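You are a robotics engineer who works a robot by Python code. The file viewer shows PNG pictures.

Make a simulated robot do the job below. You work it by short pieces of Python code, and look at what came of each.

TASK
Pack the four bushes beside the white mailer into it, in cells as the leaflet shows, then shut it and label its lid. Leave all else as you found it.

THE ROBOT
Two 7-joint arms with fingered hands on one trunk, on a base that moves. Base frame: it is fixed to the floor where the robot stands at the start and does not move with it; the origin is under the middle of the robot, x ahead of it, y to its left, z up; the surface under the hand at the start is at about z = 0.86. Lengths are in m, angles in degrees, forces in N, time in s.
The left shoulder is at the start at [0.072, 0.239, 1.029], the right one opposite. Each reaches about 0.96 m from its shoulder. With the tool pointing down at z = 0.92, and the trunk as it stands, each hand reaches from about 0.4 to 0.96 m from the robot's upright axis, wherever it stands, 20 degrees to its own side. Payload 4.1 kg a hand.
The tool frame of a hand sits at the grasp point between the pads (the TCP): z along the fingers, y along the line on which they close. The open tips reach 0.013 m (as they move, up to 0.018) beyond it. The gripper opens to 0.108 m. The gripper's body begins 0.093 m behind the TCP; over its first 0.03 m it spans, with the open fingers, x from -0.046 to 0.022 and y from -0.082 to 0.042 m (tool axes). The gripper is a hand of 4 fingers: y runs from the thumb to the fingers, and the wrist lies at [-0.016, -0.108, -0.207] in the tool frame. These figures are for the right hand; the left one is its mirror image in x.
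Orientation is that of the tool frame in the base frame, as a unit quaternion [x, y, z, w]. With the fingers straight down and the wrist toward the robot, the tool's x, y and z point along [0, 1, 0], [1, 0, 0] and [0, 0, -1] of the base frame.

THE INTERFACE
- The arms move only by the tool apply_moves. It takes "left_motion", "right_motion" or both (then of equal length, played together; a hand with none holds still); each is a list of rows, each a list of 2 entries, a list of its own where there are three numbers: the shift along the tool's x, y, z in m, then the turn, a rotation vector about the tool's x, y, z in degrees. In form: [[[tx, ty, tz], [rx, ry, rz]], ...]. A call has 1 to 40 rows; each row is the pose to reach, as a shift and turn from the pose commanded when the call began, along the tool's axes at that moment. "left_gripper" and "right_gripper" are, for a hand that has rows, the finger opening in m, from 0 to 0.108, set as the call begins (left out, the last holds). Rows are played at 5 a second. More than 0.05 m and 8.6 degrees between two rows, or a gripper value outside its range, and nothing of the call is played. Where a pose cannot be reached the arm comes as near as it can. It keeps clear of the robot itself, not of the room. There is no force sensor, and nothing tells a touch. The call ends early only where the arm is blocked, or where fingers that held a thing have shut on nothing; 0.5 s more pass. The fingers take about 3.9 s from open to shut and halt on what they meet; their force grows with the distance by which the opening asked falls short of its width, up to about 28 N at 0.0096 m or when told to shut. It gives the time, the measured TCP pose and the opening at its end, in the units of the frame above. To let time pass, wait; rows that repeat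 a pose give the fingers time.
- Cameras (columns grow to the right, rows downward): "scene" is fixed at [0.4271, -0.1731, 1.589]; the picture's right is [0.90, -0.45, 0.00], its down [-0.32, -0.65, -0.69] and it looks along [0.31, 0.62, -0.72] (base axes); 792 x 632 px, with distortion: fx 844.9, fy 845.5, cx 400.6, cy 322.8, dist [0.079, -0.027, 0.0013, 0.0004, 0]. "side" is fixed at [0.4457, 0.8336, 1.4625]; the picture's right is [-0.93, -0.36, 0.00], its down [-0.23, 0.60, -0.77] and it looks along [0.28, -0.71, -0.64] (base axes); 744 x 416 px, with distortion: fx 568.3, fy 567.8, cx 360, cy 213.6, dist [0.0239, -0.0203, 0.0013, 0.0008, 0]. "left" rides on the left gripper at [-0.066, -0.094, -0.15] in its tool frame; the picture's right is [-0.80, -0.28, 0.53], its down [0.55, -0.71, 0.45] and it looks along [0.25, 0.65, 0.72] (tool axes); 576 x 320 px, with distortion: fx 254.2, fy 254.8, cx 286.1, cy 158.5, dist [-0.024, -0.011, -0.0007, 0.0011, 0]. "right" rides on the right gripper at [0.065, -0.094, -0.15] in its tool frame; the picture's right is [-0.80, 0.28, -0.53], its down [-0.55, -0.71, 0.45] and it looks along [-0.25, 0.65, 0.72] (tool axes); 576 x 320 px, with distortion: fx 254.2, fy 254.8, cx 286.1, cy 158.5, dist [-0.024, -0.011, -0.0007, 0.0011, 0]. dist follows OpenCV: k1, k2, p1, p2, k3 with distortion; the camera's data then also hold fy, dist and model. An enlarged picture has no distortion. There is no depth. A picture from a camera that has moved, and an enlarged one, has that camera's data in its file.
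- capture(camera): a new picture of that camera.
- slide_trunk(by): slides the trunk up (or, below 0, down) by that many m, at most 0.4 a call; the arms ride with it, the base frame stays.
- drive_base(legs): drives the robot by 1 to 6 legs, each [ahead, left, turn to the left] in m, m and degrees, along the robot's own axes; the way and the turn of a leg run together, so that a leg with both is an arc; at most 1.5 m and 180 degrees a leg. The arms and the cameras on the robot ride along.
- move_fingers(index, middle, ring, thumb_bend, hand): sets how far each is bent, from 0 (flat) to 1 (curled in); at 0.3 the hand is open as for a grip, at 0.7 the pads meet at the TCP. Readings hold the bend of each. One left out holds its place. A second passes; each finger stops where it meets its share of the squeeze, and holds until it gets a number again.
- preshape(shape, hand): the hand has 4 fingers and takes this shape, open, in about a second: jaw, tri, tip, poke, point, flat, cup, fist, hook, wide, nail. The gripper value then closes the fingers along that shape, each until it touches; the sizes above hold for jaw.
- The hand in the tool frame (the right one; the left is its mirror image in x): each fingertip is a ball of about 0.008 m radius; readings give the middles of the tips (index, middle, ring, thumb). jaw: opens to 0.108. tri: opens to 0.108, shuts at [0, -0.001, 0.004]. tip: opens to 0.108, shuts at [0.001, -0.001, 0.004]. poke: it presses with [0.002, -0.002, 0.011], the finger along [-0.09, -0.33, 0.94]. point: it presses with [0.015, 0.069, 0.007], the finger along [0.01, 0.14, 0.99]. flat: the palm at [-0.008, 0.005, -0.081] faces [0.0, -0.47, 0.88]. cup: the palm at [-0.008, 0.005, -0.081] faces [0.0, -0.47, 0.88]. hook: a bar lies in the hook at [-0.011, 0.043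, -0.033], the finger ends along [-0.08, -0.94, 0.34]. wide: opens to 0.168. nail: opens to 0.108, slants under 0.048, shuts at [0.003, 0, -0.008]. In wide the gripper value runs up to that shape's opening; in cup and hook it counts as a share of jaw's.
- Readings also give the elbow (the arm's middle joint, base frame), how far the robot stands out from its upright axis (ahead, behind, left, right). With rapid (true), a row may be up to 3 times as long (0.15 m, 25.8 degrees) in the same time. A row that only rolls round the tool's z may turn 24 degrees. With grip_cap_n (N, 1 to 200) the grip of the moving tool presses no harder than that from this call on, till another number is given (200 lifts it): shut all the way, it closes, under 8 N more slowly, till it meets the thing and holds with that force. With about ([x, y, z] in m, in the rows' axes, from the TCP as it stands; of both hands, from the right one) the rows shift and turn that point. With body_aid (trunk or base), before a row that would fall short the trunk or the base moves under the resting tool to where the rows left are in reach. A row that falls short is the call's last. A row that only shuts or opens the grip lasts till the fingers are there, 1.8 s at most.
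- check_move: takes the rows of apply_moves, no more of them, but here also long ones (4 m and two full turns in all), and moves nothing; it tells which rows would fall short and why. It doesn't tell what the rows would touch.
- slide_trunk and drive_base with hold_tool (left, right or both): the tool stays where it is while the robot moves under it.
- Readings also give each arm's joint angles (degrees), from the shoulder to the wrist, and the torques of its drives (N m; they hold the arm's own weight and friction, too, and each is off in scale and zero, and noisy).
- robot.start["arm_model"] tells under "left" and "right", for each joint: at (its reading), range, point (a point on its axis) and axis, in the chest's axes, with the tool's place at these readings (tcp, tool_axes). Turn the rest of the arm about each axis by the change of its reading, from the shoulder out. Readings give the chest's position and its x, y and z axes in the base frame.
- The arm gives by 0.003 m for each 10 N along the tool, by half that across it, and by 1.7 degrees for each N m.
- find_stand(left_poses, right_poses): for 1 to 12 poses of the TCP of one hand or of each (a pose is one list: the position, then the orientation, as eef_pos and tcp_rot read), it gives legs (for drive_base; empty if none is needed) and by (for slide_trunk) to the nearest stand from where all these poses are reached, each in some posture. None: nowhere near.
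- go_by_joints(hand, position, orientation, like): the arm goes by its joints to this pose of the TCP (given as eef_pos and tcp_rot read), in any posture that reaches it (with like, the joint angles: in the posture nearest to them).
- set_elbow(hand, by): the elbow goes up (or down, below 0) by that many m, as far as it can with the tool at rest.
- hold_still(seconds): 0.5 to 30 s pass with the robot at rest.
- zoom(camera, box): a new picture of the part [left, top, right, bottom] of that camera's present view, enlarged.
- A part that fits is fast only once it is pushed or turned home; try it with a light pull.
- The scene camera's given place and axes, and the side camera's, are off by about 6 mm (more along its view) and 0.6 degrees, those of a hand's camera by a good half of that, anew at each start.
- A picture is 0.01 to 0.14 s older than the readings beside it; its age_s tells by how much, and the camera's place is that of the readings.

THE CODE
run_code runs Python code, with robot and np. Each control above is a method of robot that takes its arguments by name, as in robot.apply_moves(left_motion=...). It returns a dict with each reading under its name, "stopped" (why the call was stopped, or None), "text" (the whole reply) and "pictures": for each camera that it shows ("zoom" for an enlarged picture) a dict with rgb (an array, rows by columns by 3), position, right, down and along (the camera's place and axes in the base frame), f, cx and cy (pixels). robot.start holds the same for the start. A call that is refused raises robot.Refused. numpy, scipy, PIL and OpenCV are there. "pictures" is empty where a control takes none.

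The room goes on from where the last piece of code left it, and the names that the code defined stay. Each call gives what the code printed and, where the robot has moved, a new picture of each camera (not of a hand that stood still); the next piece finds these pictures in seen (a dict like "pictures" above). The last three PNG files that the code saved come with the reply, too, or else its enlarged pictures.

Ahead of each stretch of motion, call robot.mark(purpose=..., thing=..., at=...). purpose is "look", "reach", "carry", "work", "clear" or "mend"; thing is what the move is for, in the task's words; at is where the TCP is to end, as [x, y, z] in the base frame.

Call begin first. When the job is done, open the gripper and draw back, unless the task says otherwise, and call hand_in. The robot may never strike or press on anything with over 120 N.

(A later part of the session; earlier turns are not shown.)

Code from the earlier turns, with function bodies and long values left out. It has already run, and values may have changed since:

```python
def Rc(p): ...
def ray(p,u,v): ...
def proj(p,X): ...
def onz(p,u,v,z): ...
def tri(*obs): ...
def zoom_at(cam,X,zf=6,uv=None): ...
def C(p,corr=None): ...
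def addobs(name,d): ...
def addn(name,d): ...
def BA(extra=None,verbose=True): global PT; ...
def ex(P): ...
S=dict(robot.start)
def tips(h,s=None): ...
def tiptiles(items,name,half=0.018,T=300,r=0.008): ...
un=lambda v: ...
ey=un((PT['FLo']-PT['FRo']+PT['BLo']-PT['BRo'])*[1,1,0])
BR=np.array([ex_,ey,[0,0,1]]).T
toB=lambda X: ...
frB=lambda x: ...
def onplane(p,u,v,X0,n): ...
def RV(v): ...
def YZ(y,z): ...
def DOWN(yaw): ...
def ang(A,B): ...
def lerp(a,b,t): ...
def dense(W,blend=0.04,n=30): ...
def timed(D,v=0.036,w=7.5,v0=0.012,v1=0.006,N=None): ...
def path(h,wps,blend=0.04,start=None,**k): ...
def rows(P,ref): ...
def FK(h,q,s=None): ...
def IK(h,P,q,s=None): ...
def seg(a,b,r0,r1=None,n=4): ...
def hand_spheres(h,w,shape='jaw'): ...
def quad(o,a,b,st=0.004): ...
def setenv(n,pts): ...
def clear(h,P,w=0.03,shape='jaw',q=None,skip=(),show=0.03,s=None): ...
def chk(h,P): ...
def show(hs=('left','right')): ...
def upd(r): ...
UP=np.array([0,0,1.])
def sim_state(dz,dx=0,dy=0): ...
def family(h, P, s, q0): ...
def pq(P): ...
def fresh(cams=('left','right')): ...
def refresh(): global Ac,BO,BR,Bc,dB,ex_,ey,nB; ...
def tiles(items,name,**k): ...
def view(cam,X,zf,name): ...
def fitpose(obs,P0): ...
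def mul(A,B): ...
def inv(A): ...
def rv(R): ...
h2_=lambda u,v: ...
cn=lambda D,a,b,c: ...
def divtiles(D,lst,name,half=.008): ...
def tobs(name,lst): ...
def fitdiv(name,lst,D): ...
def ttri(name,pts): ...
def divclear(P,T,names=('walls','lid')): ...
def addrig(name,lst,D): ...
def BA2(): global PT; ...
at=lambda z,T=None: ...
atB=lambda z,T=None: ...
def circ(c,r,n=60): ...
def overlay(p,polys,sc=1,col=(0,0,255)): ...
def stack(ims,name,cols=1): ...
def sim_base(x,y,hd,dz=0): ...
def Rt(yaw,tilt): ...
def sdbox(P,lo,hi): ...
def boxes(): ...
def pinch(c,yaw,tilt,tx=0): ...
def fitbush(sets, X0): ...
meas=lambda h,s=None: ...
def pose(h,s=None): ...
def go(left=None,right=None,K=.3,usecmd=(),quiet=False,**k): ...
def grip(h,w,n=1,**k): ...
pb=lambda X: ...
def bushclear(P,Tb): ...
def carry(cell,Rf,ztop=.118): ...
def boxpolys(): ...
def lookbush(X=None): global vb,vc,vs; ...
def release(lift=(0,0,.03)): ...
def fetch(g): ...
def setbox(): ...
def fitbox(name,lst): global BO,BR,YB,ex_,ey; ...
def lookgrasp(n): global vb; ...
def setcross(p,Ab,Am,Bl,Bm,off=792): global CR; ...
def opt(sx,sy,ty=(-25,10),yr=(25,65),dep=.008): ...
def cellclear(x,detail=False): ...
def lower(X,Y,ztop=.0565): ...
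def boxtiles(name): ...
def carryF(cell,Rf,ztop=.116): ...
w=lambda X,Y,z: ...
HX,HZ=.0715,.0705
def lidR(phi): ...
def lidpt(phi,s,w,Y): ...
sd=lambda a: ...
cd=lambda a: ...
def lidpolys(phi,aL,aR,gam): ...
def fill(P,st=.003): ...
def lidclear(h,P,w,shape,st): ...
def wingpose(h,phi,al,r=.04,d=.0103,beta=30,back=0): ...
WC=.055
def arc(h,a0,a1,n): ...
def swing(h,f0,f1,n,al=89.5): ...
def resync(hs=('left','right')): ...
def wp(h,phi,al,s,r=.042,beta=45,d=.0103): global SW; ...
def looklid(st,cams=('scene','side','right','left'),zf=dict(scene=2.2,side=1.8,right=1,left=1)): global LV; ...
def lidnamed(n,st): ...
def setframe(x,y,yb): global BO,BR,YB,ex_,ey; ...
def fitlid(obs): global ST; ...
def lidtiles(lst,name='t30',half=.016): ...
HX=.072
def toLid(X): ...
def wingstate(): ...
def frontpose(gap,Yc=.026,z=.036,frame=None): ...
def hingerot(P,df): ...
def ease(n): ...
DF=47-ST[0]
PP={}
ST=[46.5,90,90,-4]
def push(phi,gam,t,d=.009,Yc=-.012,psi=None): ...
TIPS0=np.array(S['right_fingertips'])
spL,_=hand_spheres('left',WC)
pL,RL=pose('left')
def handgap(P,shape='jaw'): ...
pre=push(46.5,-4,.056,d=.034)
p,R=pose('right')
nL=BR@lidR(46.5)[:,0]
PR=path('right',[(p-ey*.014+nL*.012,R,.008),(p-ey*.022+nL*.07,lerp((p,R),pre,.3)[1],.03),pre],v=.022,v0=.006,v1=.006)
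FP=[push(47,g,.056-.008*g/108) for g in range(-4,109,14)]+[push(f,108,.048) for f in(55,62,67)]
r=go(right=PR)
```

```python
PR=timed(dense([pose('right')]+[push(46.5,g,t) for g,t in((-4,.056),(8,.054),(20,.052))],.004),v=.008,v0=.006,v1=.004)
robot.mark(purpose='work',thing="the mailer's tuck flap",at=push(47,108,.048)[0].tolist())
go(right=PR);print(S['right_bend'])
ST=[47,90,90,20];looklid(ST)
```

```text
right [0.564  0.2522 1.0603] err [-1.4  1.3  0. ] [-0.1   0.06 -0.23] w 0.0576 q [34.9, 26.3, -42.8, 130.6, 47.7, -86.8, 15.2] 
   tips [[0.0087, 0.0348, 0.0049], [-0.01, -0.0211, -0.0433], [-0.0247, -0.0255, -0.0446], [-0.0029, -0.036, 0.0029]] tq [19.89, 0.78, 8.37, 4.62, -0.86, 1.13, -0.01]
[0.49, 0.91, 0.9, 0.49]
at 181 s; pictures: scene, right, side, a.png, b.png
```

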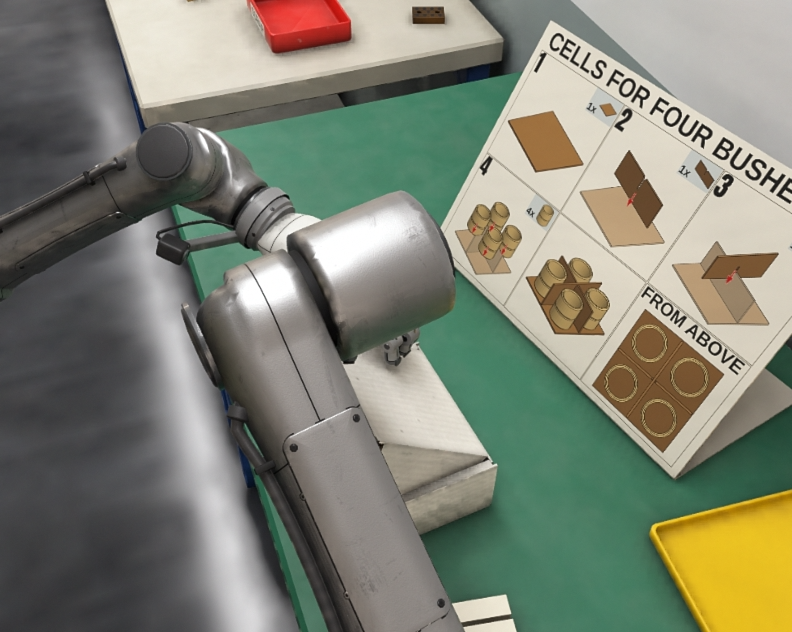

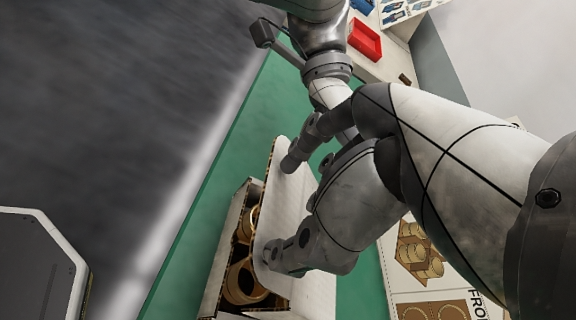

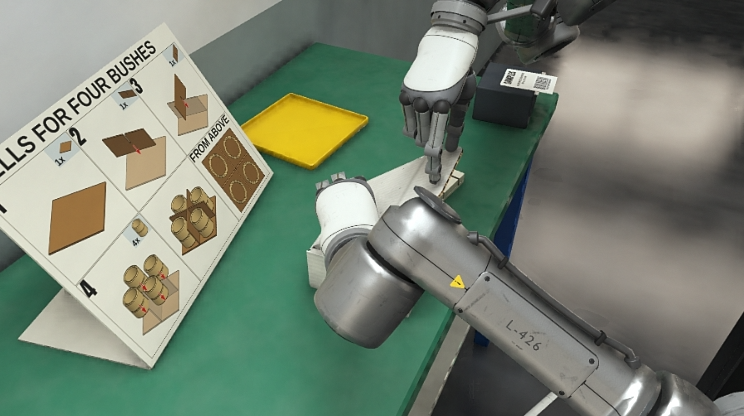

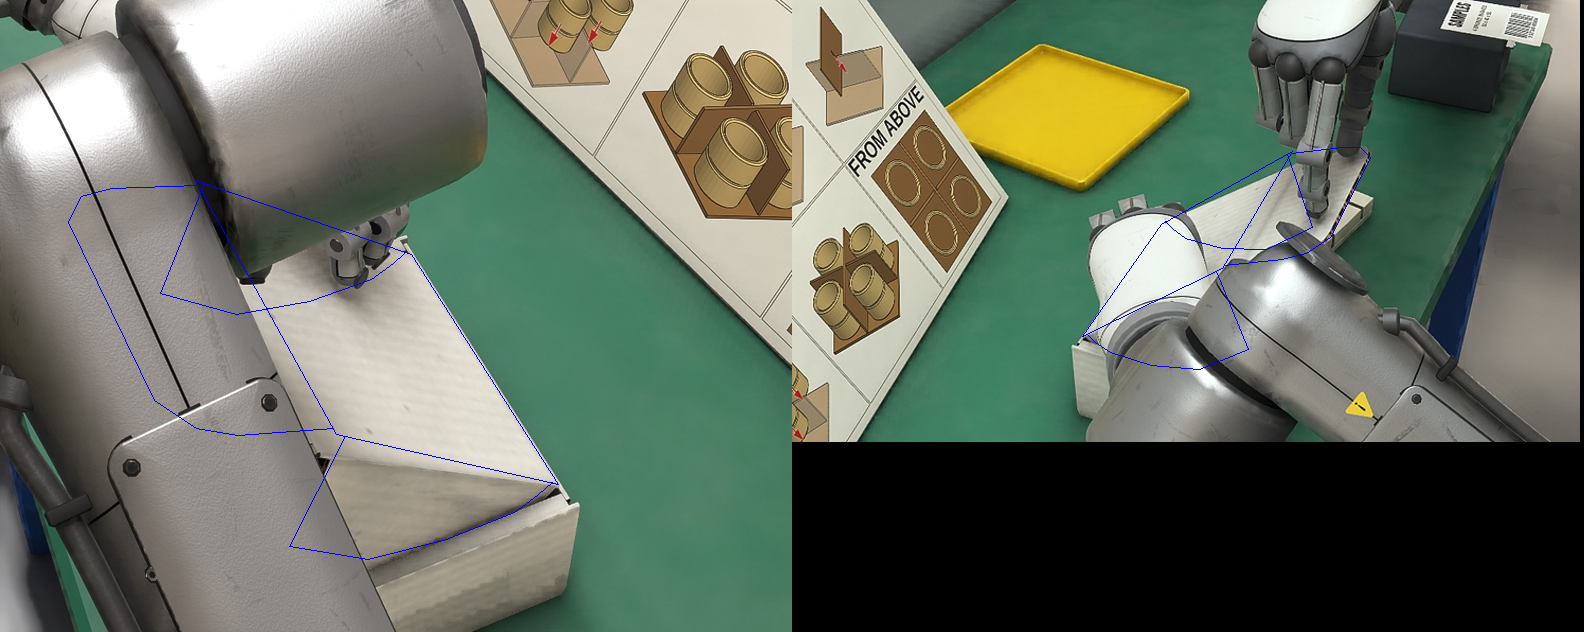

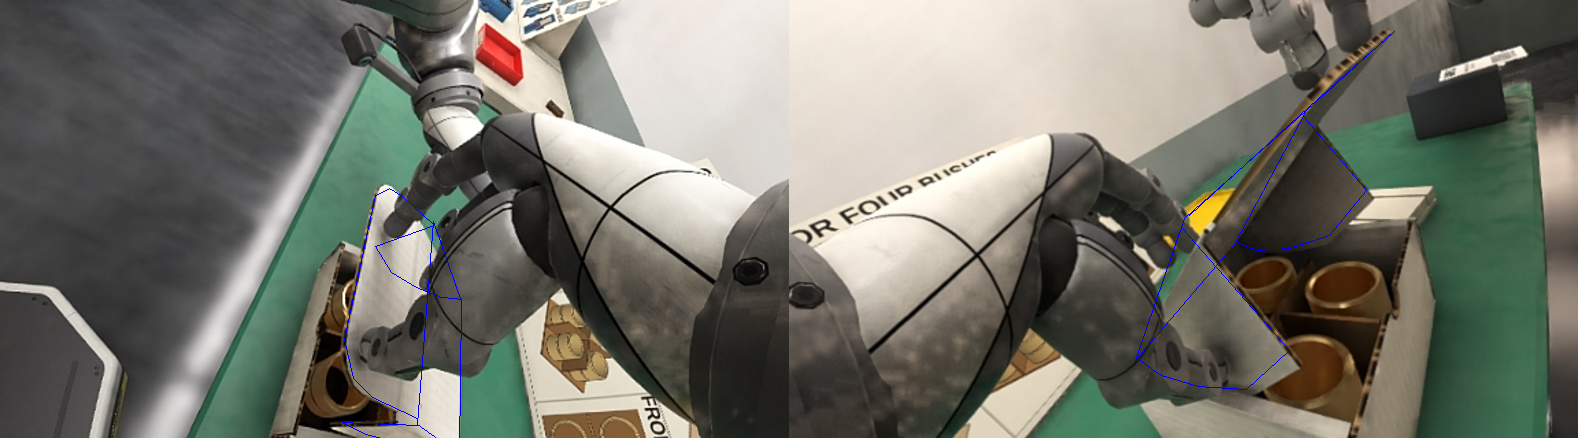

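```python
ST=[52,89,88,3]
FT=(.047,.066);FTr=(-.047,.066)
lidtiles([('scene','BRo'),('scene','lR'),('left','lL'),('left','wL'),('left','wR'),('left','FRo'),('side','BLo'),('left',FTr),('left',FT),('right',FTr),('right',FT),('side',FTr)])
```

```text
at 181 s; pictures: t30.png
```

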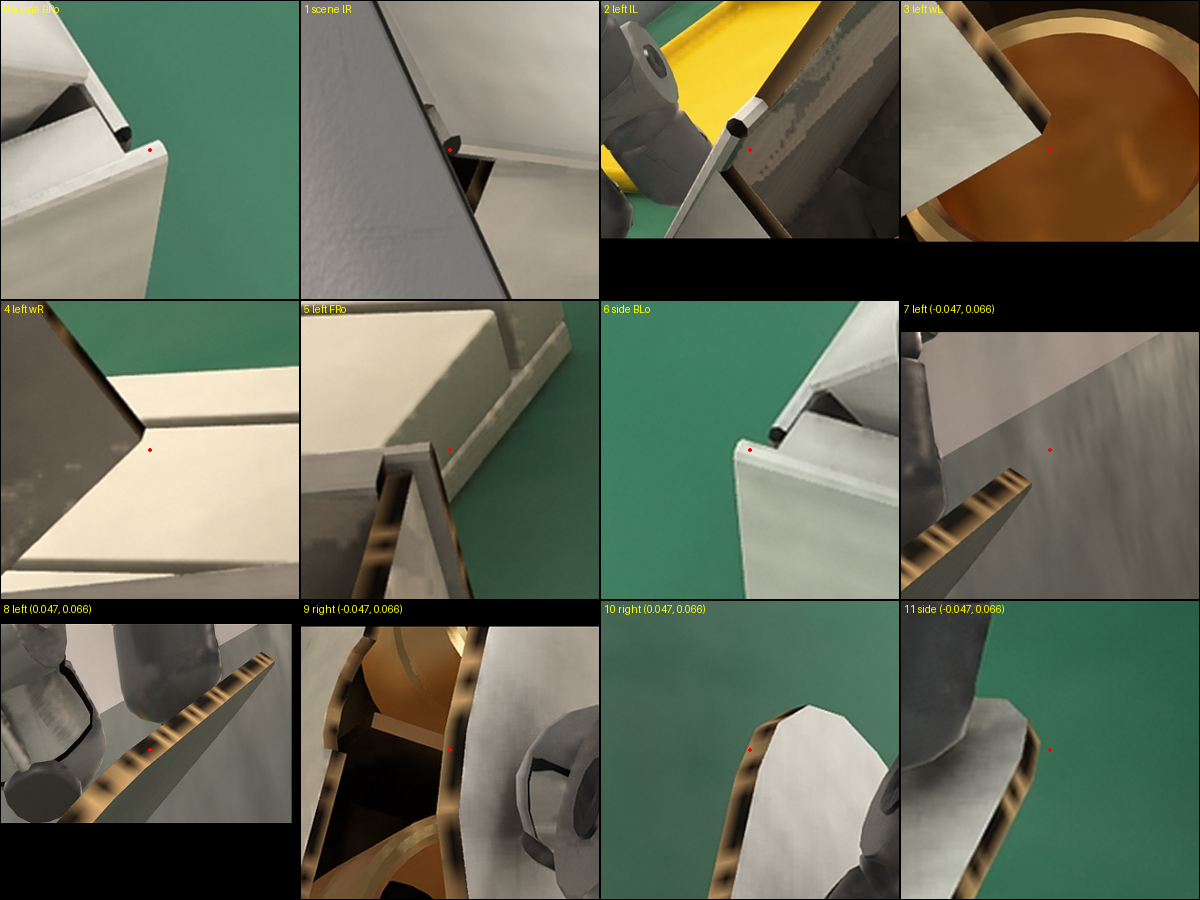

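```python
FT=(.041,.065);FTr=(-.041,.065)
FLAP=np.array([(.067,0),(.067,.039),(.0645,.05),(.057,.06),(.041,.065),(-.041,.065),(-.057,.06),(-.0645,.05),(-.067,.039),(-.067,0)])
fitlid(tobs('t30',[('BRo',(161,146)),('lR',(451,145)),('lL',(737,128)),('wL',(1046,125)),('wR',(145,433)),('FRo',(431,446)),('BLo',(740,445)),(FTr,(1020,476)),(FTr,(449,817)),(FT,(747,768)),(FTr,(1031,775))]))
def flappt(phi,g,t,d,Y):return lidpt(phi,.141+t*cd(g)+d*sd(g),t*sd(g)-d*cd(g),Y)
def lv(phi,s,w,Y):return BR@lidR(phi)@[-w,Y,s]
def toFlap(X):
    T=toLid(X);g=ST[3];a=T[:,0]-.141;return np.round(np.c_[a*cd(g)+T[:,1]*sd(g),a*sd(g)-T[:,1]*cd(g),T[:,2]]*1000,1)
print('right tips t,d,Y',toFlap(tips('right')[[0,3]]))
F0=ST[0];G0=ST[3];TH=np.array([.003,-.036,.003])
def fulc(g,t=.016,d=-.0103,Y=.059):
    a=25+.5*g;R=YZ(lv(F0,-cd(50),-sd(50),0),lv(F0,-.2*cd(a),-.2*sd(a),-1))
    return flappt(F0,g,t,d,Y)-R@TH,R
p,R=pose('left')
PL=path('left',[(p+ey*.022+UP*.006,R,.01),fulc(G0,.019,-.018,.102)+(.012,),fulc(G0,.018,-.016)+(.005,),fulc(G0)],v=.02,v0=.006,v1=.003)
clear('left',PL,WC,skip=['lid'],show=.06)
for P in PL:print(lidclear('left',P,WC,'jaw',ST))
for g in(20,40,55,62):print(g,lidclear('left',fulc(g),WC,'jaw',(F0,88,88,g)))
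def gap2(PLs,PRs):
    a,_=hand_spheres('left',WC);b,_=hand_spheres('right',WC,'tip')
    return [round(float((np.linalg.norm((p+b[:,:3]@R.T)[:,None]-(q+a[:,:3]@Q.T),axis=2)-b[:,3:4]-a[:,3]).min()*1000)) for (q,Q),(p,R) in zip(PLs,PRs)]
print(gap2(PL,[pose('right')]*len(PL)),gap2([fulc(g) for g in(20,40,58)],[push(F0,g,.052) for g in(20,40,58)]))
chk('left',PL+[fulc(55)])
```

```text
box [0.6373 0.2594 0.86  ] -0.64 phi,aL,aR,gam [51.4 88.2 88.   5.3] [0.8 3.  1.6 0.7 1.  0.9 1.9 0.9 9.1 5.5 0.9]
right tips t,d,Y [[ 51.6  11.5  26.9]
 [ 52.4  11.  -44.8]]
left 17 rows; ik err 0.0000 q [  2.  12.  -4. 107.  95. -50.   8.] elbow [0.14 0.46 0.99] {'walls': (15, 0, 't2')}
{'lid': (7.9, 'i2'), 'wL': (6.6, 't2')}
{'lid': (10.5, 'i2')}
{'lid': (14.9, 'i2')}
{}
{}
{}
{}
{}
{}
{}
{}
{}
{'flap': (13.0, 't2')}
{'lid': (13.9, 't2'), 'flap': (6.6, 't2')}
{'lid': (13.2, 'r2'), 'wL': (13.2, 'r2'), 'flap': (5.5, 't2')}
{'lid': (11.2, 't2'), 'wL': (14.2, 'r2'), 'flap': (3.0, 't2')}
{'lid': (8.2, 't2'), 'wL': (13.5, 't2'), 'flap': (-0.4, 't2')}
20 {'lid': (8.3, 't2'), 'wL': (11.5, 't2'), 'flap': (-0.3, 't2')}
40 {'lid': (8.3, 't2'), 'wL': (7.2, 't2'), 'flap': (-0.2, 't2')}
55 {'lid': (8.4, 't2'), 'wL': (2.9, 't2'), 'flap': (-0.2, 't2')}
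62 {'lid': (8.3, 't2'), 'wL': (0.7, 't2'), 'flap': (-0.3, 't2')}
[70, 76, 82, 85, 86, 87, 87, 88, 85, 80, 76, 69, 54, 45, 40, 36, 35] [35, 34, 34]
every row is in reach
left fingertips at the last pose, as now bent (base frame): [[0.654, 0.33, 1.03], [0.658, 0.33, 1.012], [0.662, 0.334, 0.994], [0.587, 0.317, 1.004]]
at 181 s; pictures: scene, side
```

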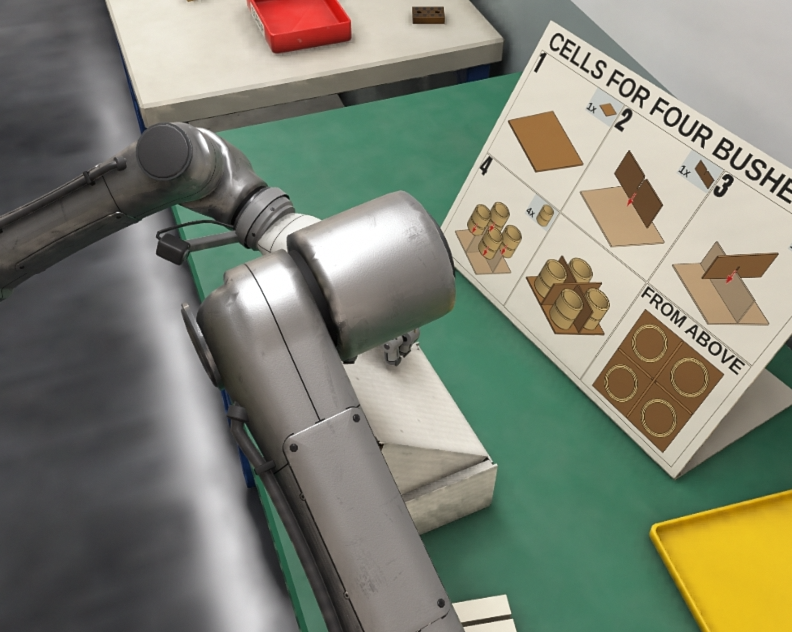

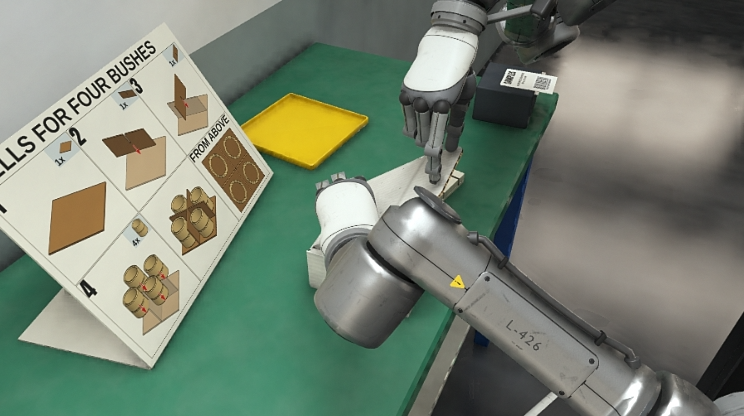

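```python
fitlid(tobs('t30',[('BRo',(161,146)),('lR',(451,145)),('lL',(737,128)),('wL',(1046,125)),('wR',(145,433)),('FRo',(431,446)),('BLo',(740,445)),(FTr,(1020,476)),(FTr,(1031,775))]))
print('right tips t,d,Y',toFlap(tips('right')[[0,3]]))
F0=ST[0];G0=ST[3];p,R=pose('left')
PL=path('left',[(p+ey*.022+UP*.006,R,.01),fulc(G0,.019,-.018,.102)+(.012,),fulc(G0,.018,-.016)+(.005,),fulc(G0)],v=.02,v0=.006,v1=.003)
robot.mark(purpose='reach',thing="the tuck flap's crease, from below",at=PL[-1][0].tolist())
go(left=PL);looklid(ST)
```

```text
box [0.6376 0.2607 0.86  ] -1.3 phi,aL,aR,gam [51.5 90.7 86.2  4.5] [0.6 1.4 1.5 0.  0.4 1.  0.6 0.7 1.1]
right tips t,d,Y [[ 52.2  11.1  24.8]
 [ 52.3  11.1 -47. ]]
left [0.6149 0.3284 1.0305] err [-0.2 -1.   1.3] [-0.22 -0.02 -0.02] w 0.0551 q [2.7, 12.9, -4.1, 107.0, 95.9, -50.1, 7.8] 
   tips [[-0.0096, 0.0357, 0.0041], [0.0088, 0.0352, 0.004], [0.0283, 0.0365, -0.0004], [0.0025, -0.036, 0.0025]] tq [13.9, 1.05, 2.08, 8.49, 0.92, 0.7, -0.07]
at 186 s; pictures: scene, left, side, a.png, b.png
```

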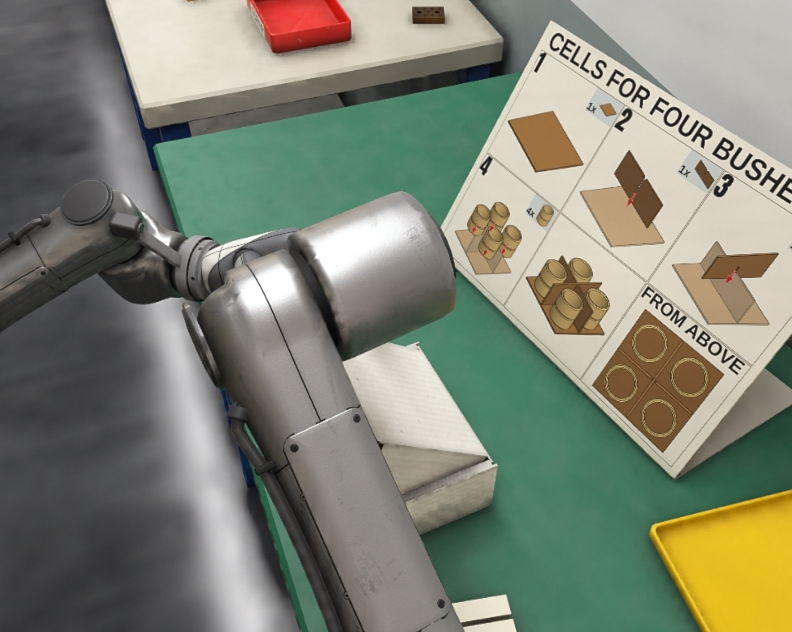

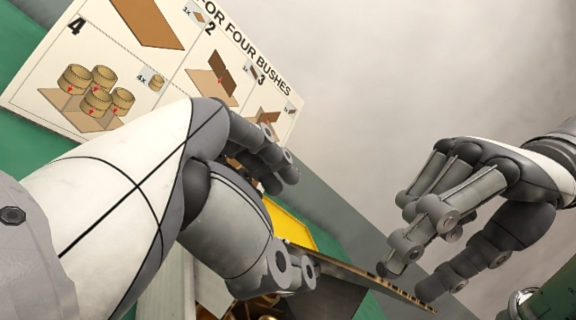

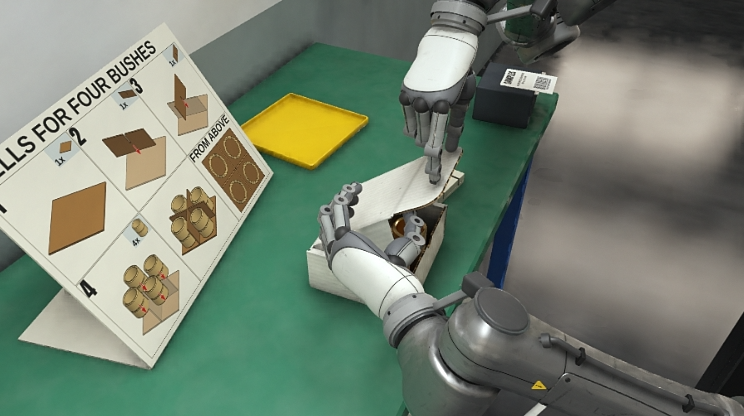

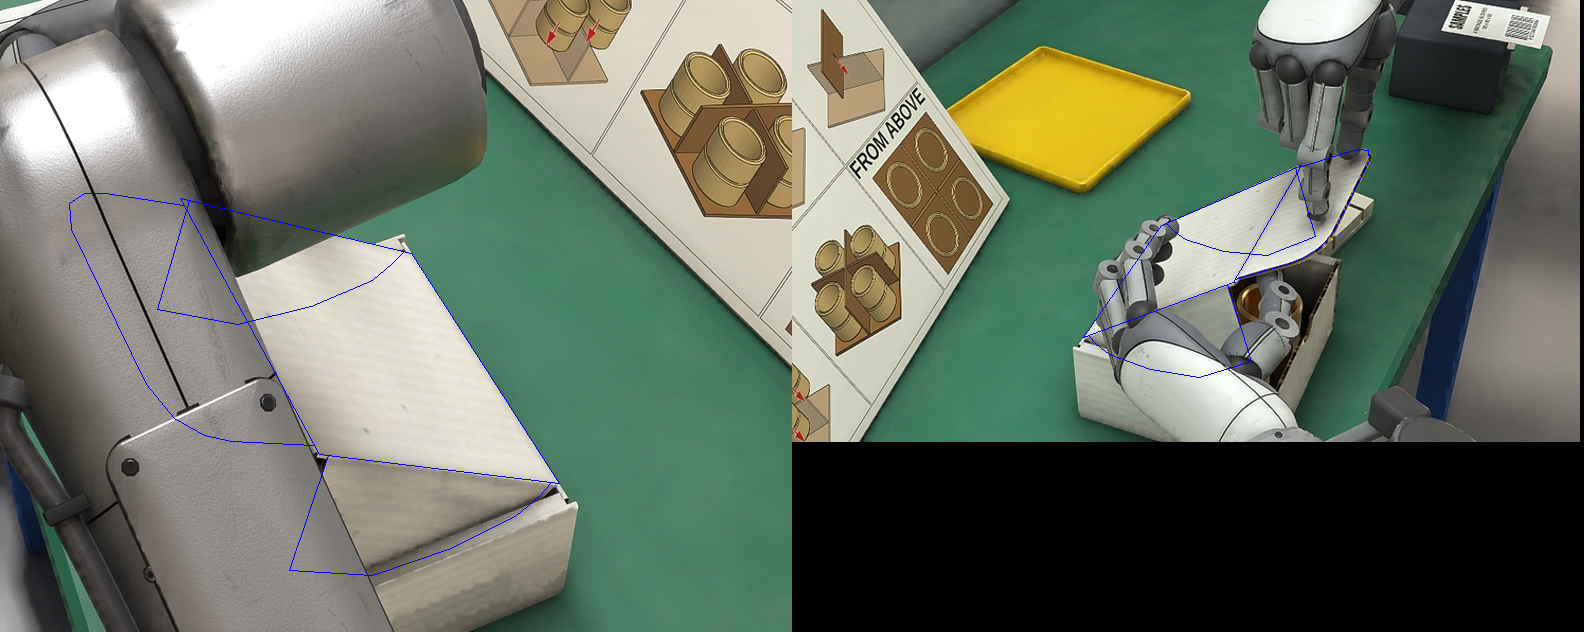

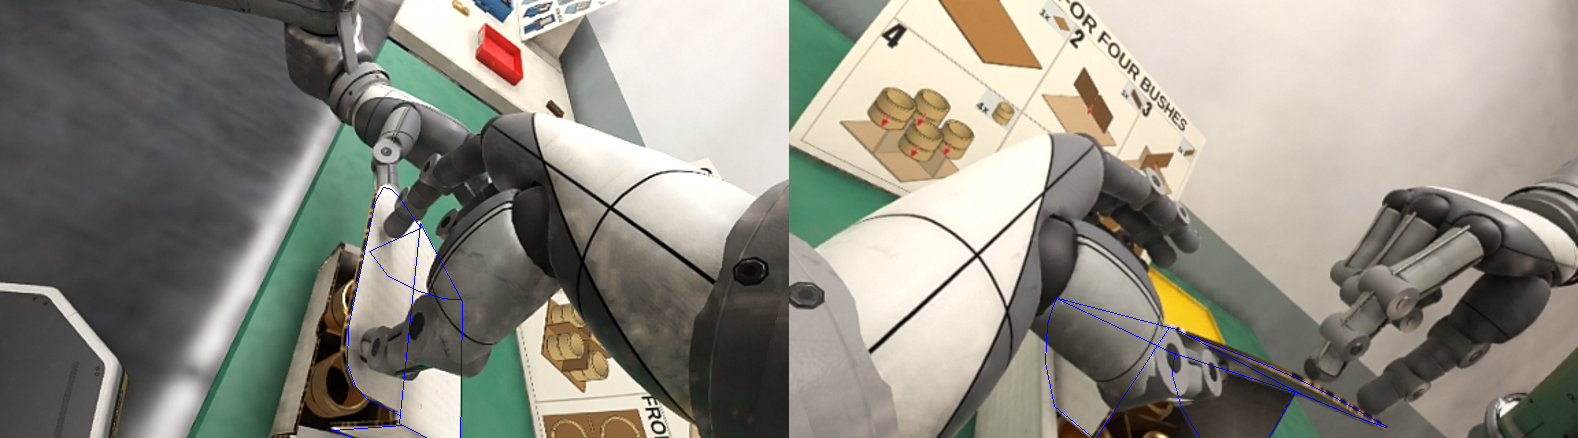

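```python
E=ease(10);G1=56
psi0=-17+(46.5+20-43)*75/131;psi1=-17+(F0+G1-43)*75/131
PR=[push(F0,G0+(G1-G0)*t,.0522-.002*t,d=.011-.0015*min(1,3*t),Yc=-.011,psi=psi0+(psi1-psi0)*t) for t in E]
PL=[fulc(G0+(G1-G0)*t,d=-.0103+.0013*min(1,3*t)) for t in E]
for h,P in(('left',PL),('right',PR)):
    c=robot.check_move(**{h+'_motion':rows(P,pose(h))})['text'];assert c.startswith('every'),c
robot.mark(purpose='work',thing="the mailer's tuck flap",at=PR[-1][0].tolist())
go(left=PL,right=PR);print(S['right_elbow'])
ST=[F0,88,88,G1];looklid(ST)
```

```text
left [0.622  0.3288 1.0149] err [ 0.4 -1.3  0.3] [ 0.09 -0.11  0.05] w 0.0528 q [3.6, 12.6, -4.0, 100.6, 104.3, -50.0, 1.6] 
   tips [[-0.0096, 0.0357, 0.0041], [0.0088, 0.0352, 0.004], [0.0283, 0.0365, -0.0004], [0.003, -0.0332, 0.0034]] tq [16.25, 0.42, 3.62, 11.42, 2.22, 0.86, 0.4]
right [0.5487 0.2522 1.0195] err [-0.9  0.5  2.7] [-0.17 -0.22  0.26] w 0.0575 q [27.3, 25.3, -59.7, 134.2, 11.3, -82.1, 9.5] 
   tips [[0.0087, 0.0348, 0.0049], [-0.0097, -0.0076, -0.0623], [-0.0264, -0.0108, -0.0683], [-0.0029, -0.036, 0.0029]] tq [13.37, 0.74, 5.39, 4.78, -0.65, 0.62, 0.12]
[0.4548, -0.1602, 1.0521]
at 188 s; pictures: scene, right, left, side, a.png, b.png
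```

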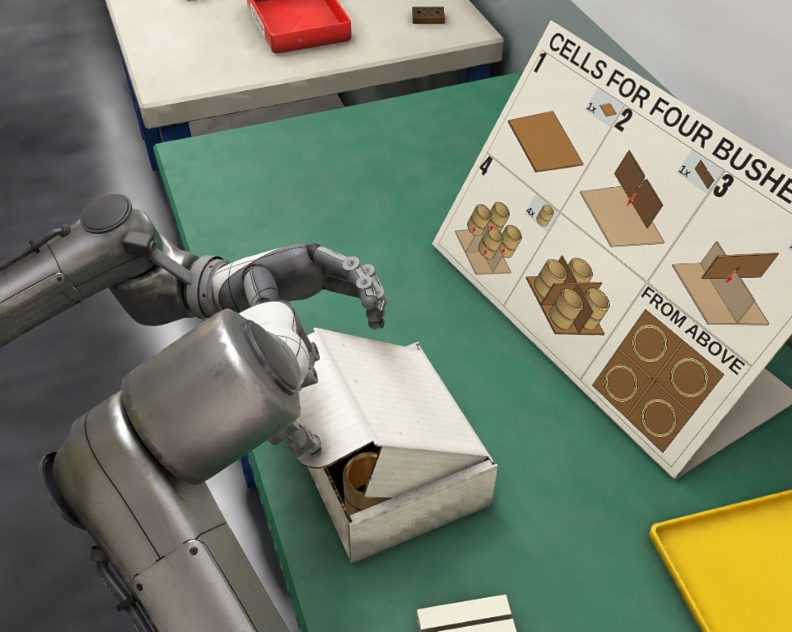

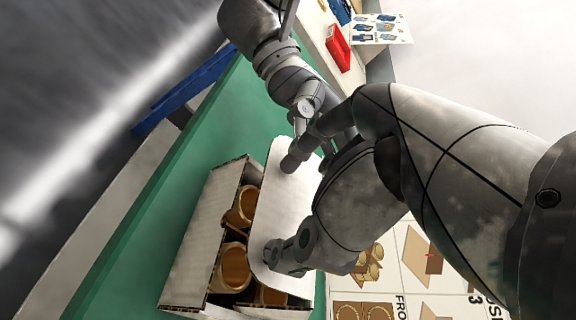

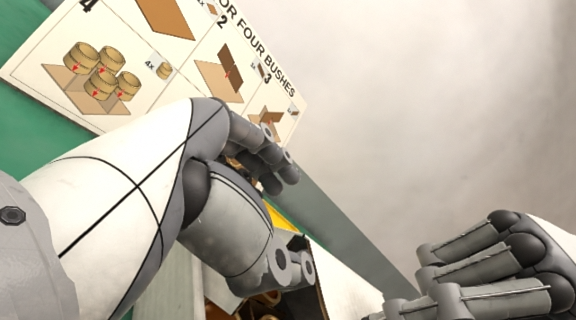

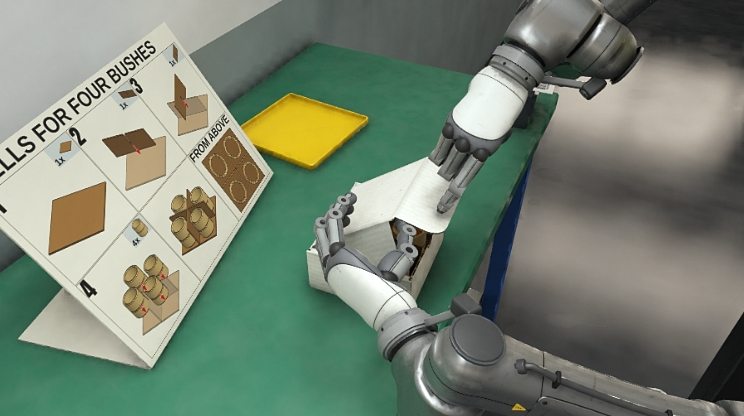

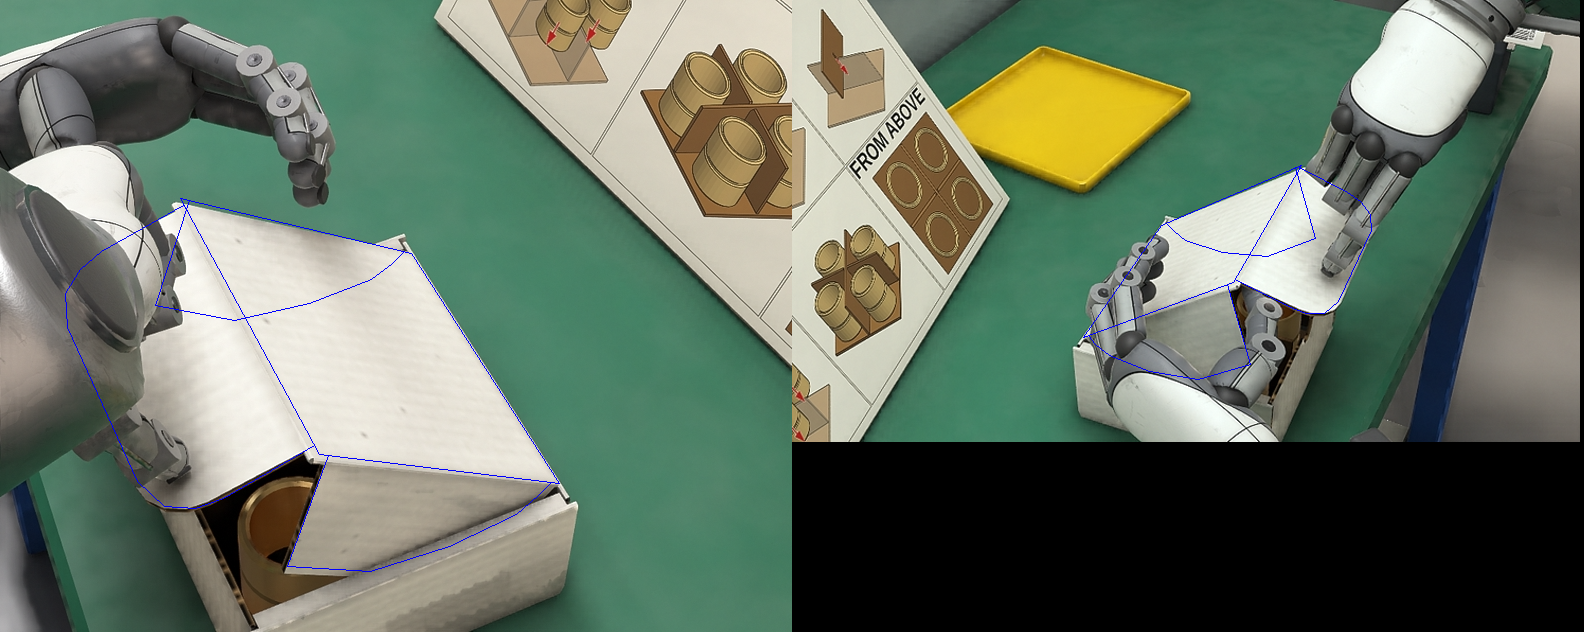

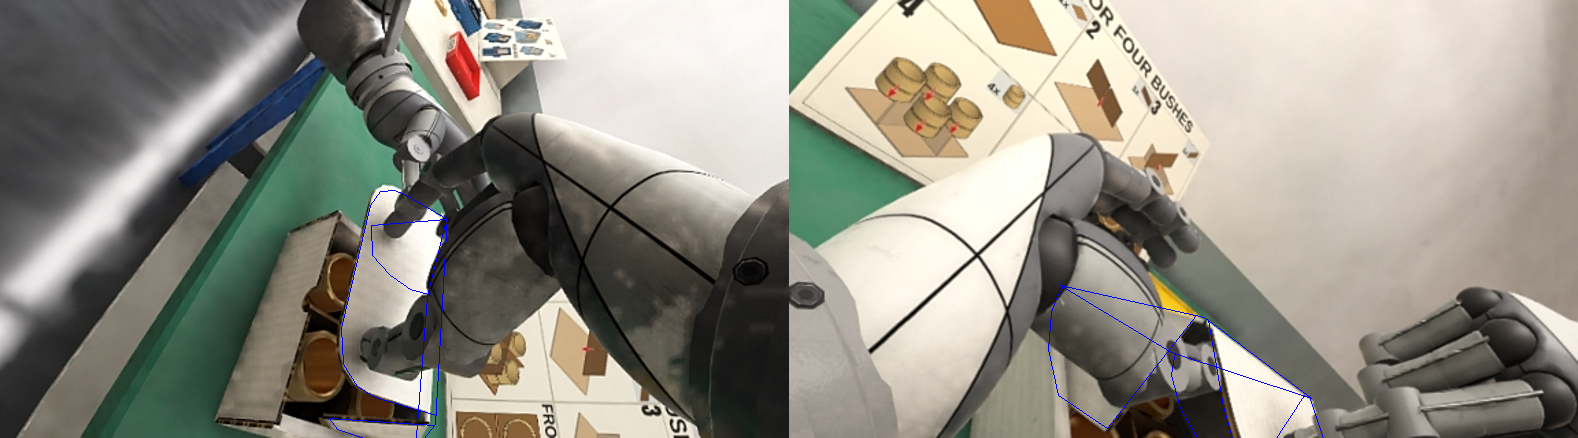

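```python
E=ease(5);G2=77;psi2=-17+(F0+G2-43)*75/131
PR=[push(F0,G1+(G2-G1)*t,.0502-.0015*t,d=.0095,Yc=-.011,psi=psi1+(psi2-psi1)*t) for t in E]
PL=[fulc(G1+(G2-G1)*t,t=.016+.012*t,d=-.009-.002*t) for t in E]
print(lidclear('left',PL[-1],WC,'jaw',(F0+1,88,88,G2-2)))
go(left=PL,right=PR)
ST=[F0+1,88,88,G2-2]
IX=np.array([-.0096,.0357,.0041])
def lidpress(phi,gap=0,s=.112,Y=.05):
    R=wingpose('left',phi,90,beta=45-.5*(phi-52))[1];return lidpt(phi,s,-.009-gap,Y)-R@IX,R
p,R=pose('left')
PL=path('left',[(p+ey*.035,R,.012),lidpress(52.5,.016,Y=.056)+(.01,),lidpress(52.5,.001)],v=.02,v0=.006,v1=.004)
for P in PL:print(lidclear('left',P,WC,'jaw',ST))
clear('left',PL+[lidpress(f) for f in(60,66,72)],WC,skip=['lid']);print(gap2(PL,[pose('right')]*len(PL)))
looklid(ST,cams=('scene','side'))
```

```text
{'lid': (-0.6, 'r2'), 'wL': (-0.4, 'r2'), 'flap': (0.2, 't2')}
left [0.6198 0.3313 1.0006] err [ 0.6  1.2 -1. ] [ 0.2  -0.04  0.17] w 0.055 q [4.1, 12.8, -3.8, 96.7, 108.8, -51.4, -2.0] 
   tips [[-0.0096, 0.0357, 0.0041], [0.0088, 0.0352, 0.004], [0.0283, 0.0365, -0.0004], [0.0035, -0.0362, 0.0029]] tq [13.11, 1.57, 1.98, 9.23, 1.18, 0.13, -0.04]
right [0.5547 0.2519 1.002 ] err [-0.6  0.3  1.9] [ 0.15  0.23 -0.32] w 0.0574 q [23.5, 25.4, -65.9, 130.9, -5.6, -76.2, 7.2] 
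   tips [[0.0087, 0.0348, 0.0049], [-0.0097, -0.0076, -0.0623], [-0.0264, -0.0108, -0.0683], [-0.0029, -0.036, 0.0029]] tq [14.42, 0.56, 7.66, 4.87, -1.85, 0.81, -0.02]
{'lid': (4.2, 'r2'), 'wL': (0.6, 't2'), 'flap': (1.1, 't2')}
{'lid': (14.1, 'r2'), 'wL': (1.9, 't2'), 'flap': (6.0, 't2')}
{'wL': (13.8, 't2')}
{'wL': (14.5, 't2')}
{'wL': (14.5, 't2')}
{}
{}
{}
{}
{}
{}
{}
{}
{}
{'lid': (11.6, 'i2')}
{'lid': (5.1, 'i2'), 'wL': (11.5, 'i1')}
{'lid': (0.8, 'i2'), 'wL': (8.3, 'i1'), 'flap': (11.6, 'i1')}
left 20 rows; ik err 0.0000 q [ 10.  21.  -8.  99. 101. -67. -76.] elbow [0.18 0.52 1.01] {'walls': (10, 19, 't2')}
[33, 43, 58, 60, 62, 64, 66, 69, 72, 74, 77, 76, 72, 69, 64, 59, 55]
at 190 s; pictures: scene, right, left, side, a.png
```

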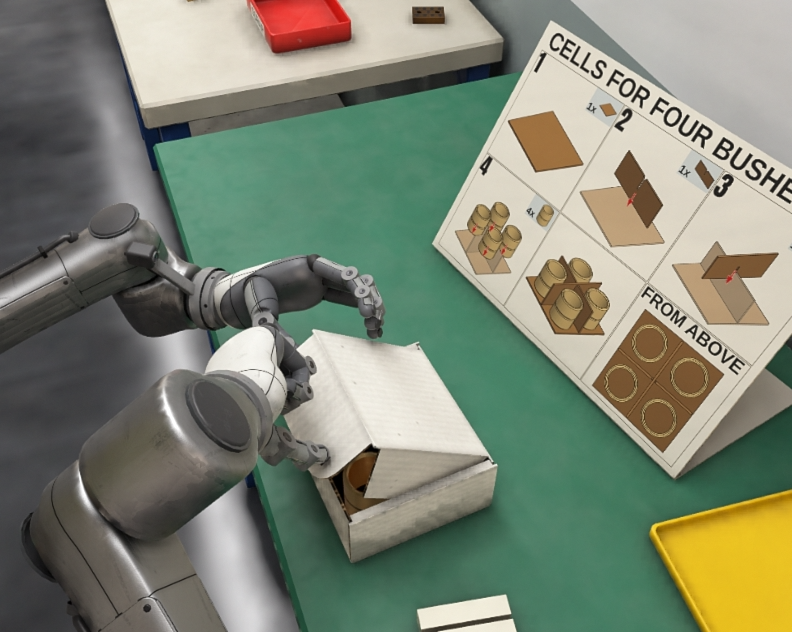

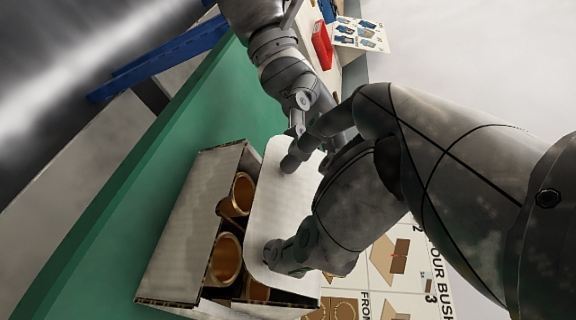

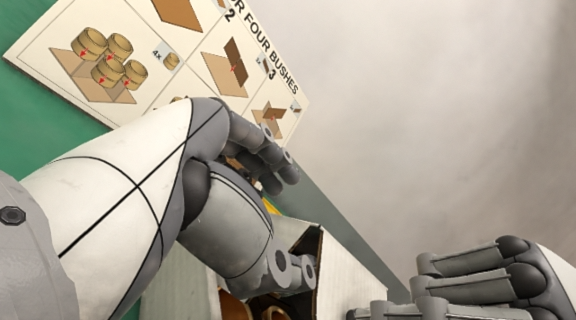

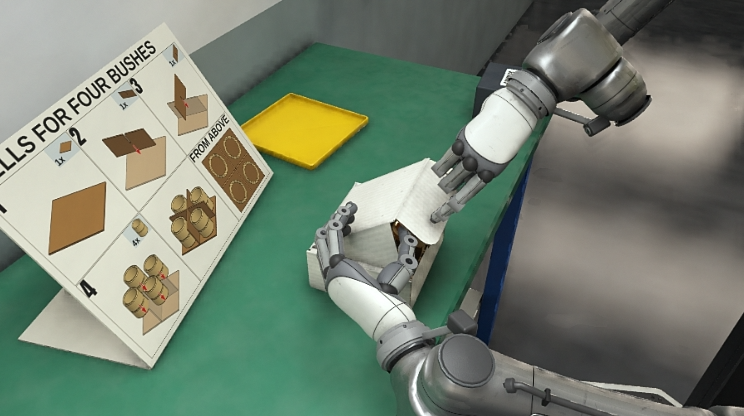

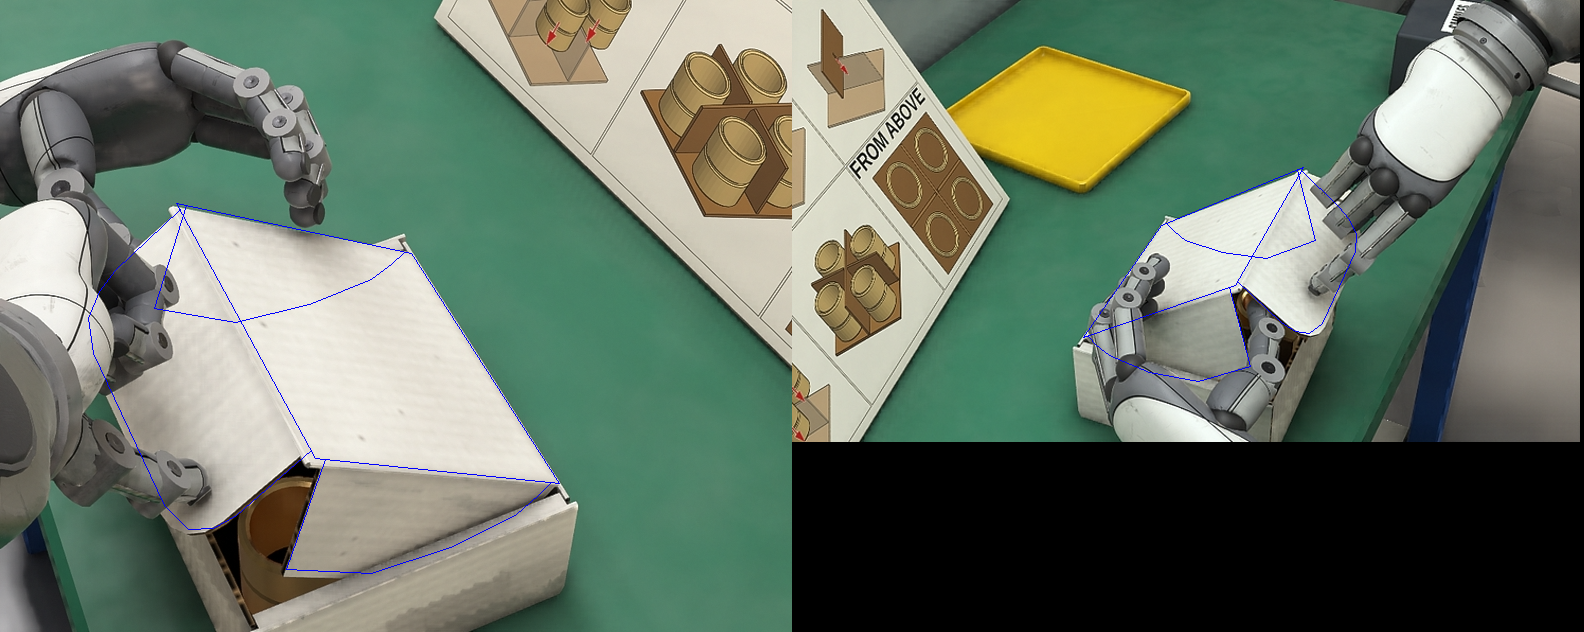

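```python
PL=path('left',[(p+ey*.035,R,.012),lidpress(53,.016,Y=.056)+(.01,),lidpress(53,.001)],v=.02,v0=.006,v1=.004)
G3=109;psi3=50
PR=[pose('right')]*5+[push(F0+(53-F0)*t,G2+(G3-G2)*t,.0487-.002*t,d=.0095-.001*t,Yc=-.011,psi=psi2+(psi3-psi2)*t) for t in ease(len(PL)-5)]
for h,P in(('left',PL),('right',PR)):
    c=robot.check_move(**{h+'_motion':rows(P,pose(h))})['text'];assert c.startswith('every'),c
robot.mark(purpose='work',thing="the mailer's tuck flap",at=PR[-1][0].tolist())
go(left=PL,right=PR)
ST=[53,88,88,108]
FS=(.067,.039);FSr=(-.067,.039)
looklid(ST)
lidtiles([('scene','BRo'),('scene','lR'),('scene','FRo'),('left','lL'),('left','FLo'),('left','FLw'),('right','FRw'),('right','FLw'),('left',FT),('right',FTr),('right',FT),('scene',FSr)])
```

```text
left [0.6182 0.34   0.987 ] err [ 0.1 -1.2  0.8] [-0.22  0.08 -0.11] w 0.0548 q [12.2, 23.3, -11.8, 109.7, 85.0, -62.6, -47.6] 
   tips [[-0.0096, 0.0357, 0.0041], [0.0088, 0.0352, 0.004], [0.0283, 0.0365, -0.0004], [0.0035, -0.0362, 0.0029]] tq [16.32, 3.4, 4.63, 7.73, 0.68, 0.95, 0.0]
right [0.5726 0.2509 0.9783] err [-0.5 -0.3 -0. ] [ 0.07 -0.27 -0.26] w 0.057 q [18.3, 25.8, -71.2, 120.9, -30.5, -64.1, 7.2] 
   tips [[0.0087, 0.0348, 0.0049], [-0.0097, -0.0076, -0.0623], [-0.0264, -0.0108, -0.0683], [-0.0031, -0.0348, 0.003]] tq [12.81, 0.54, 7.4, 5.94, -1.79, 0.45, 0.07]
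at 194 s; pictures: scene, right, left, side, a.png, b.png, t30.png
```

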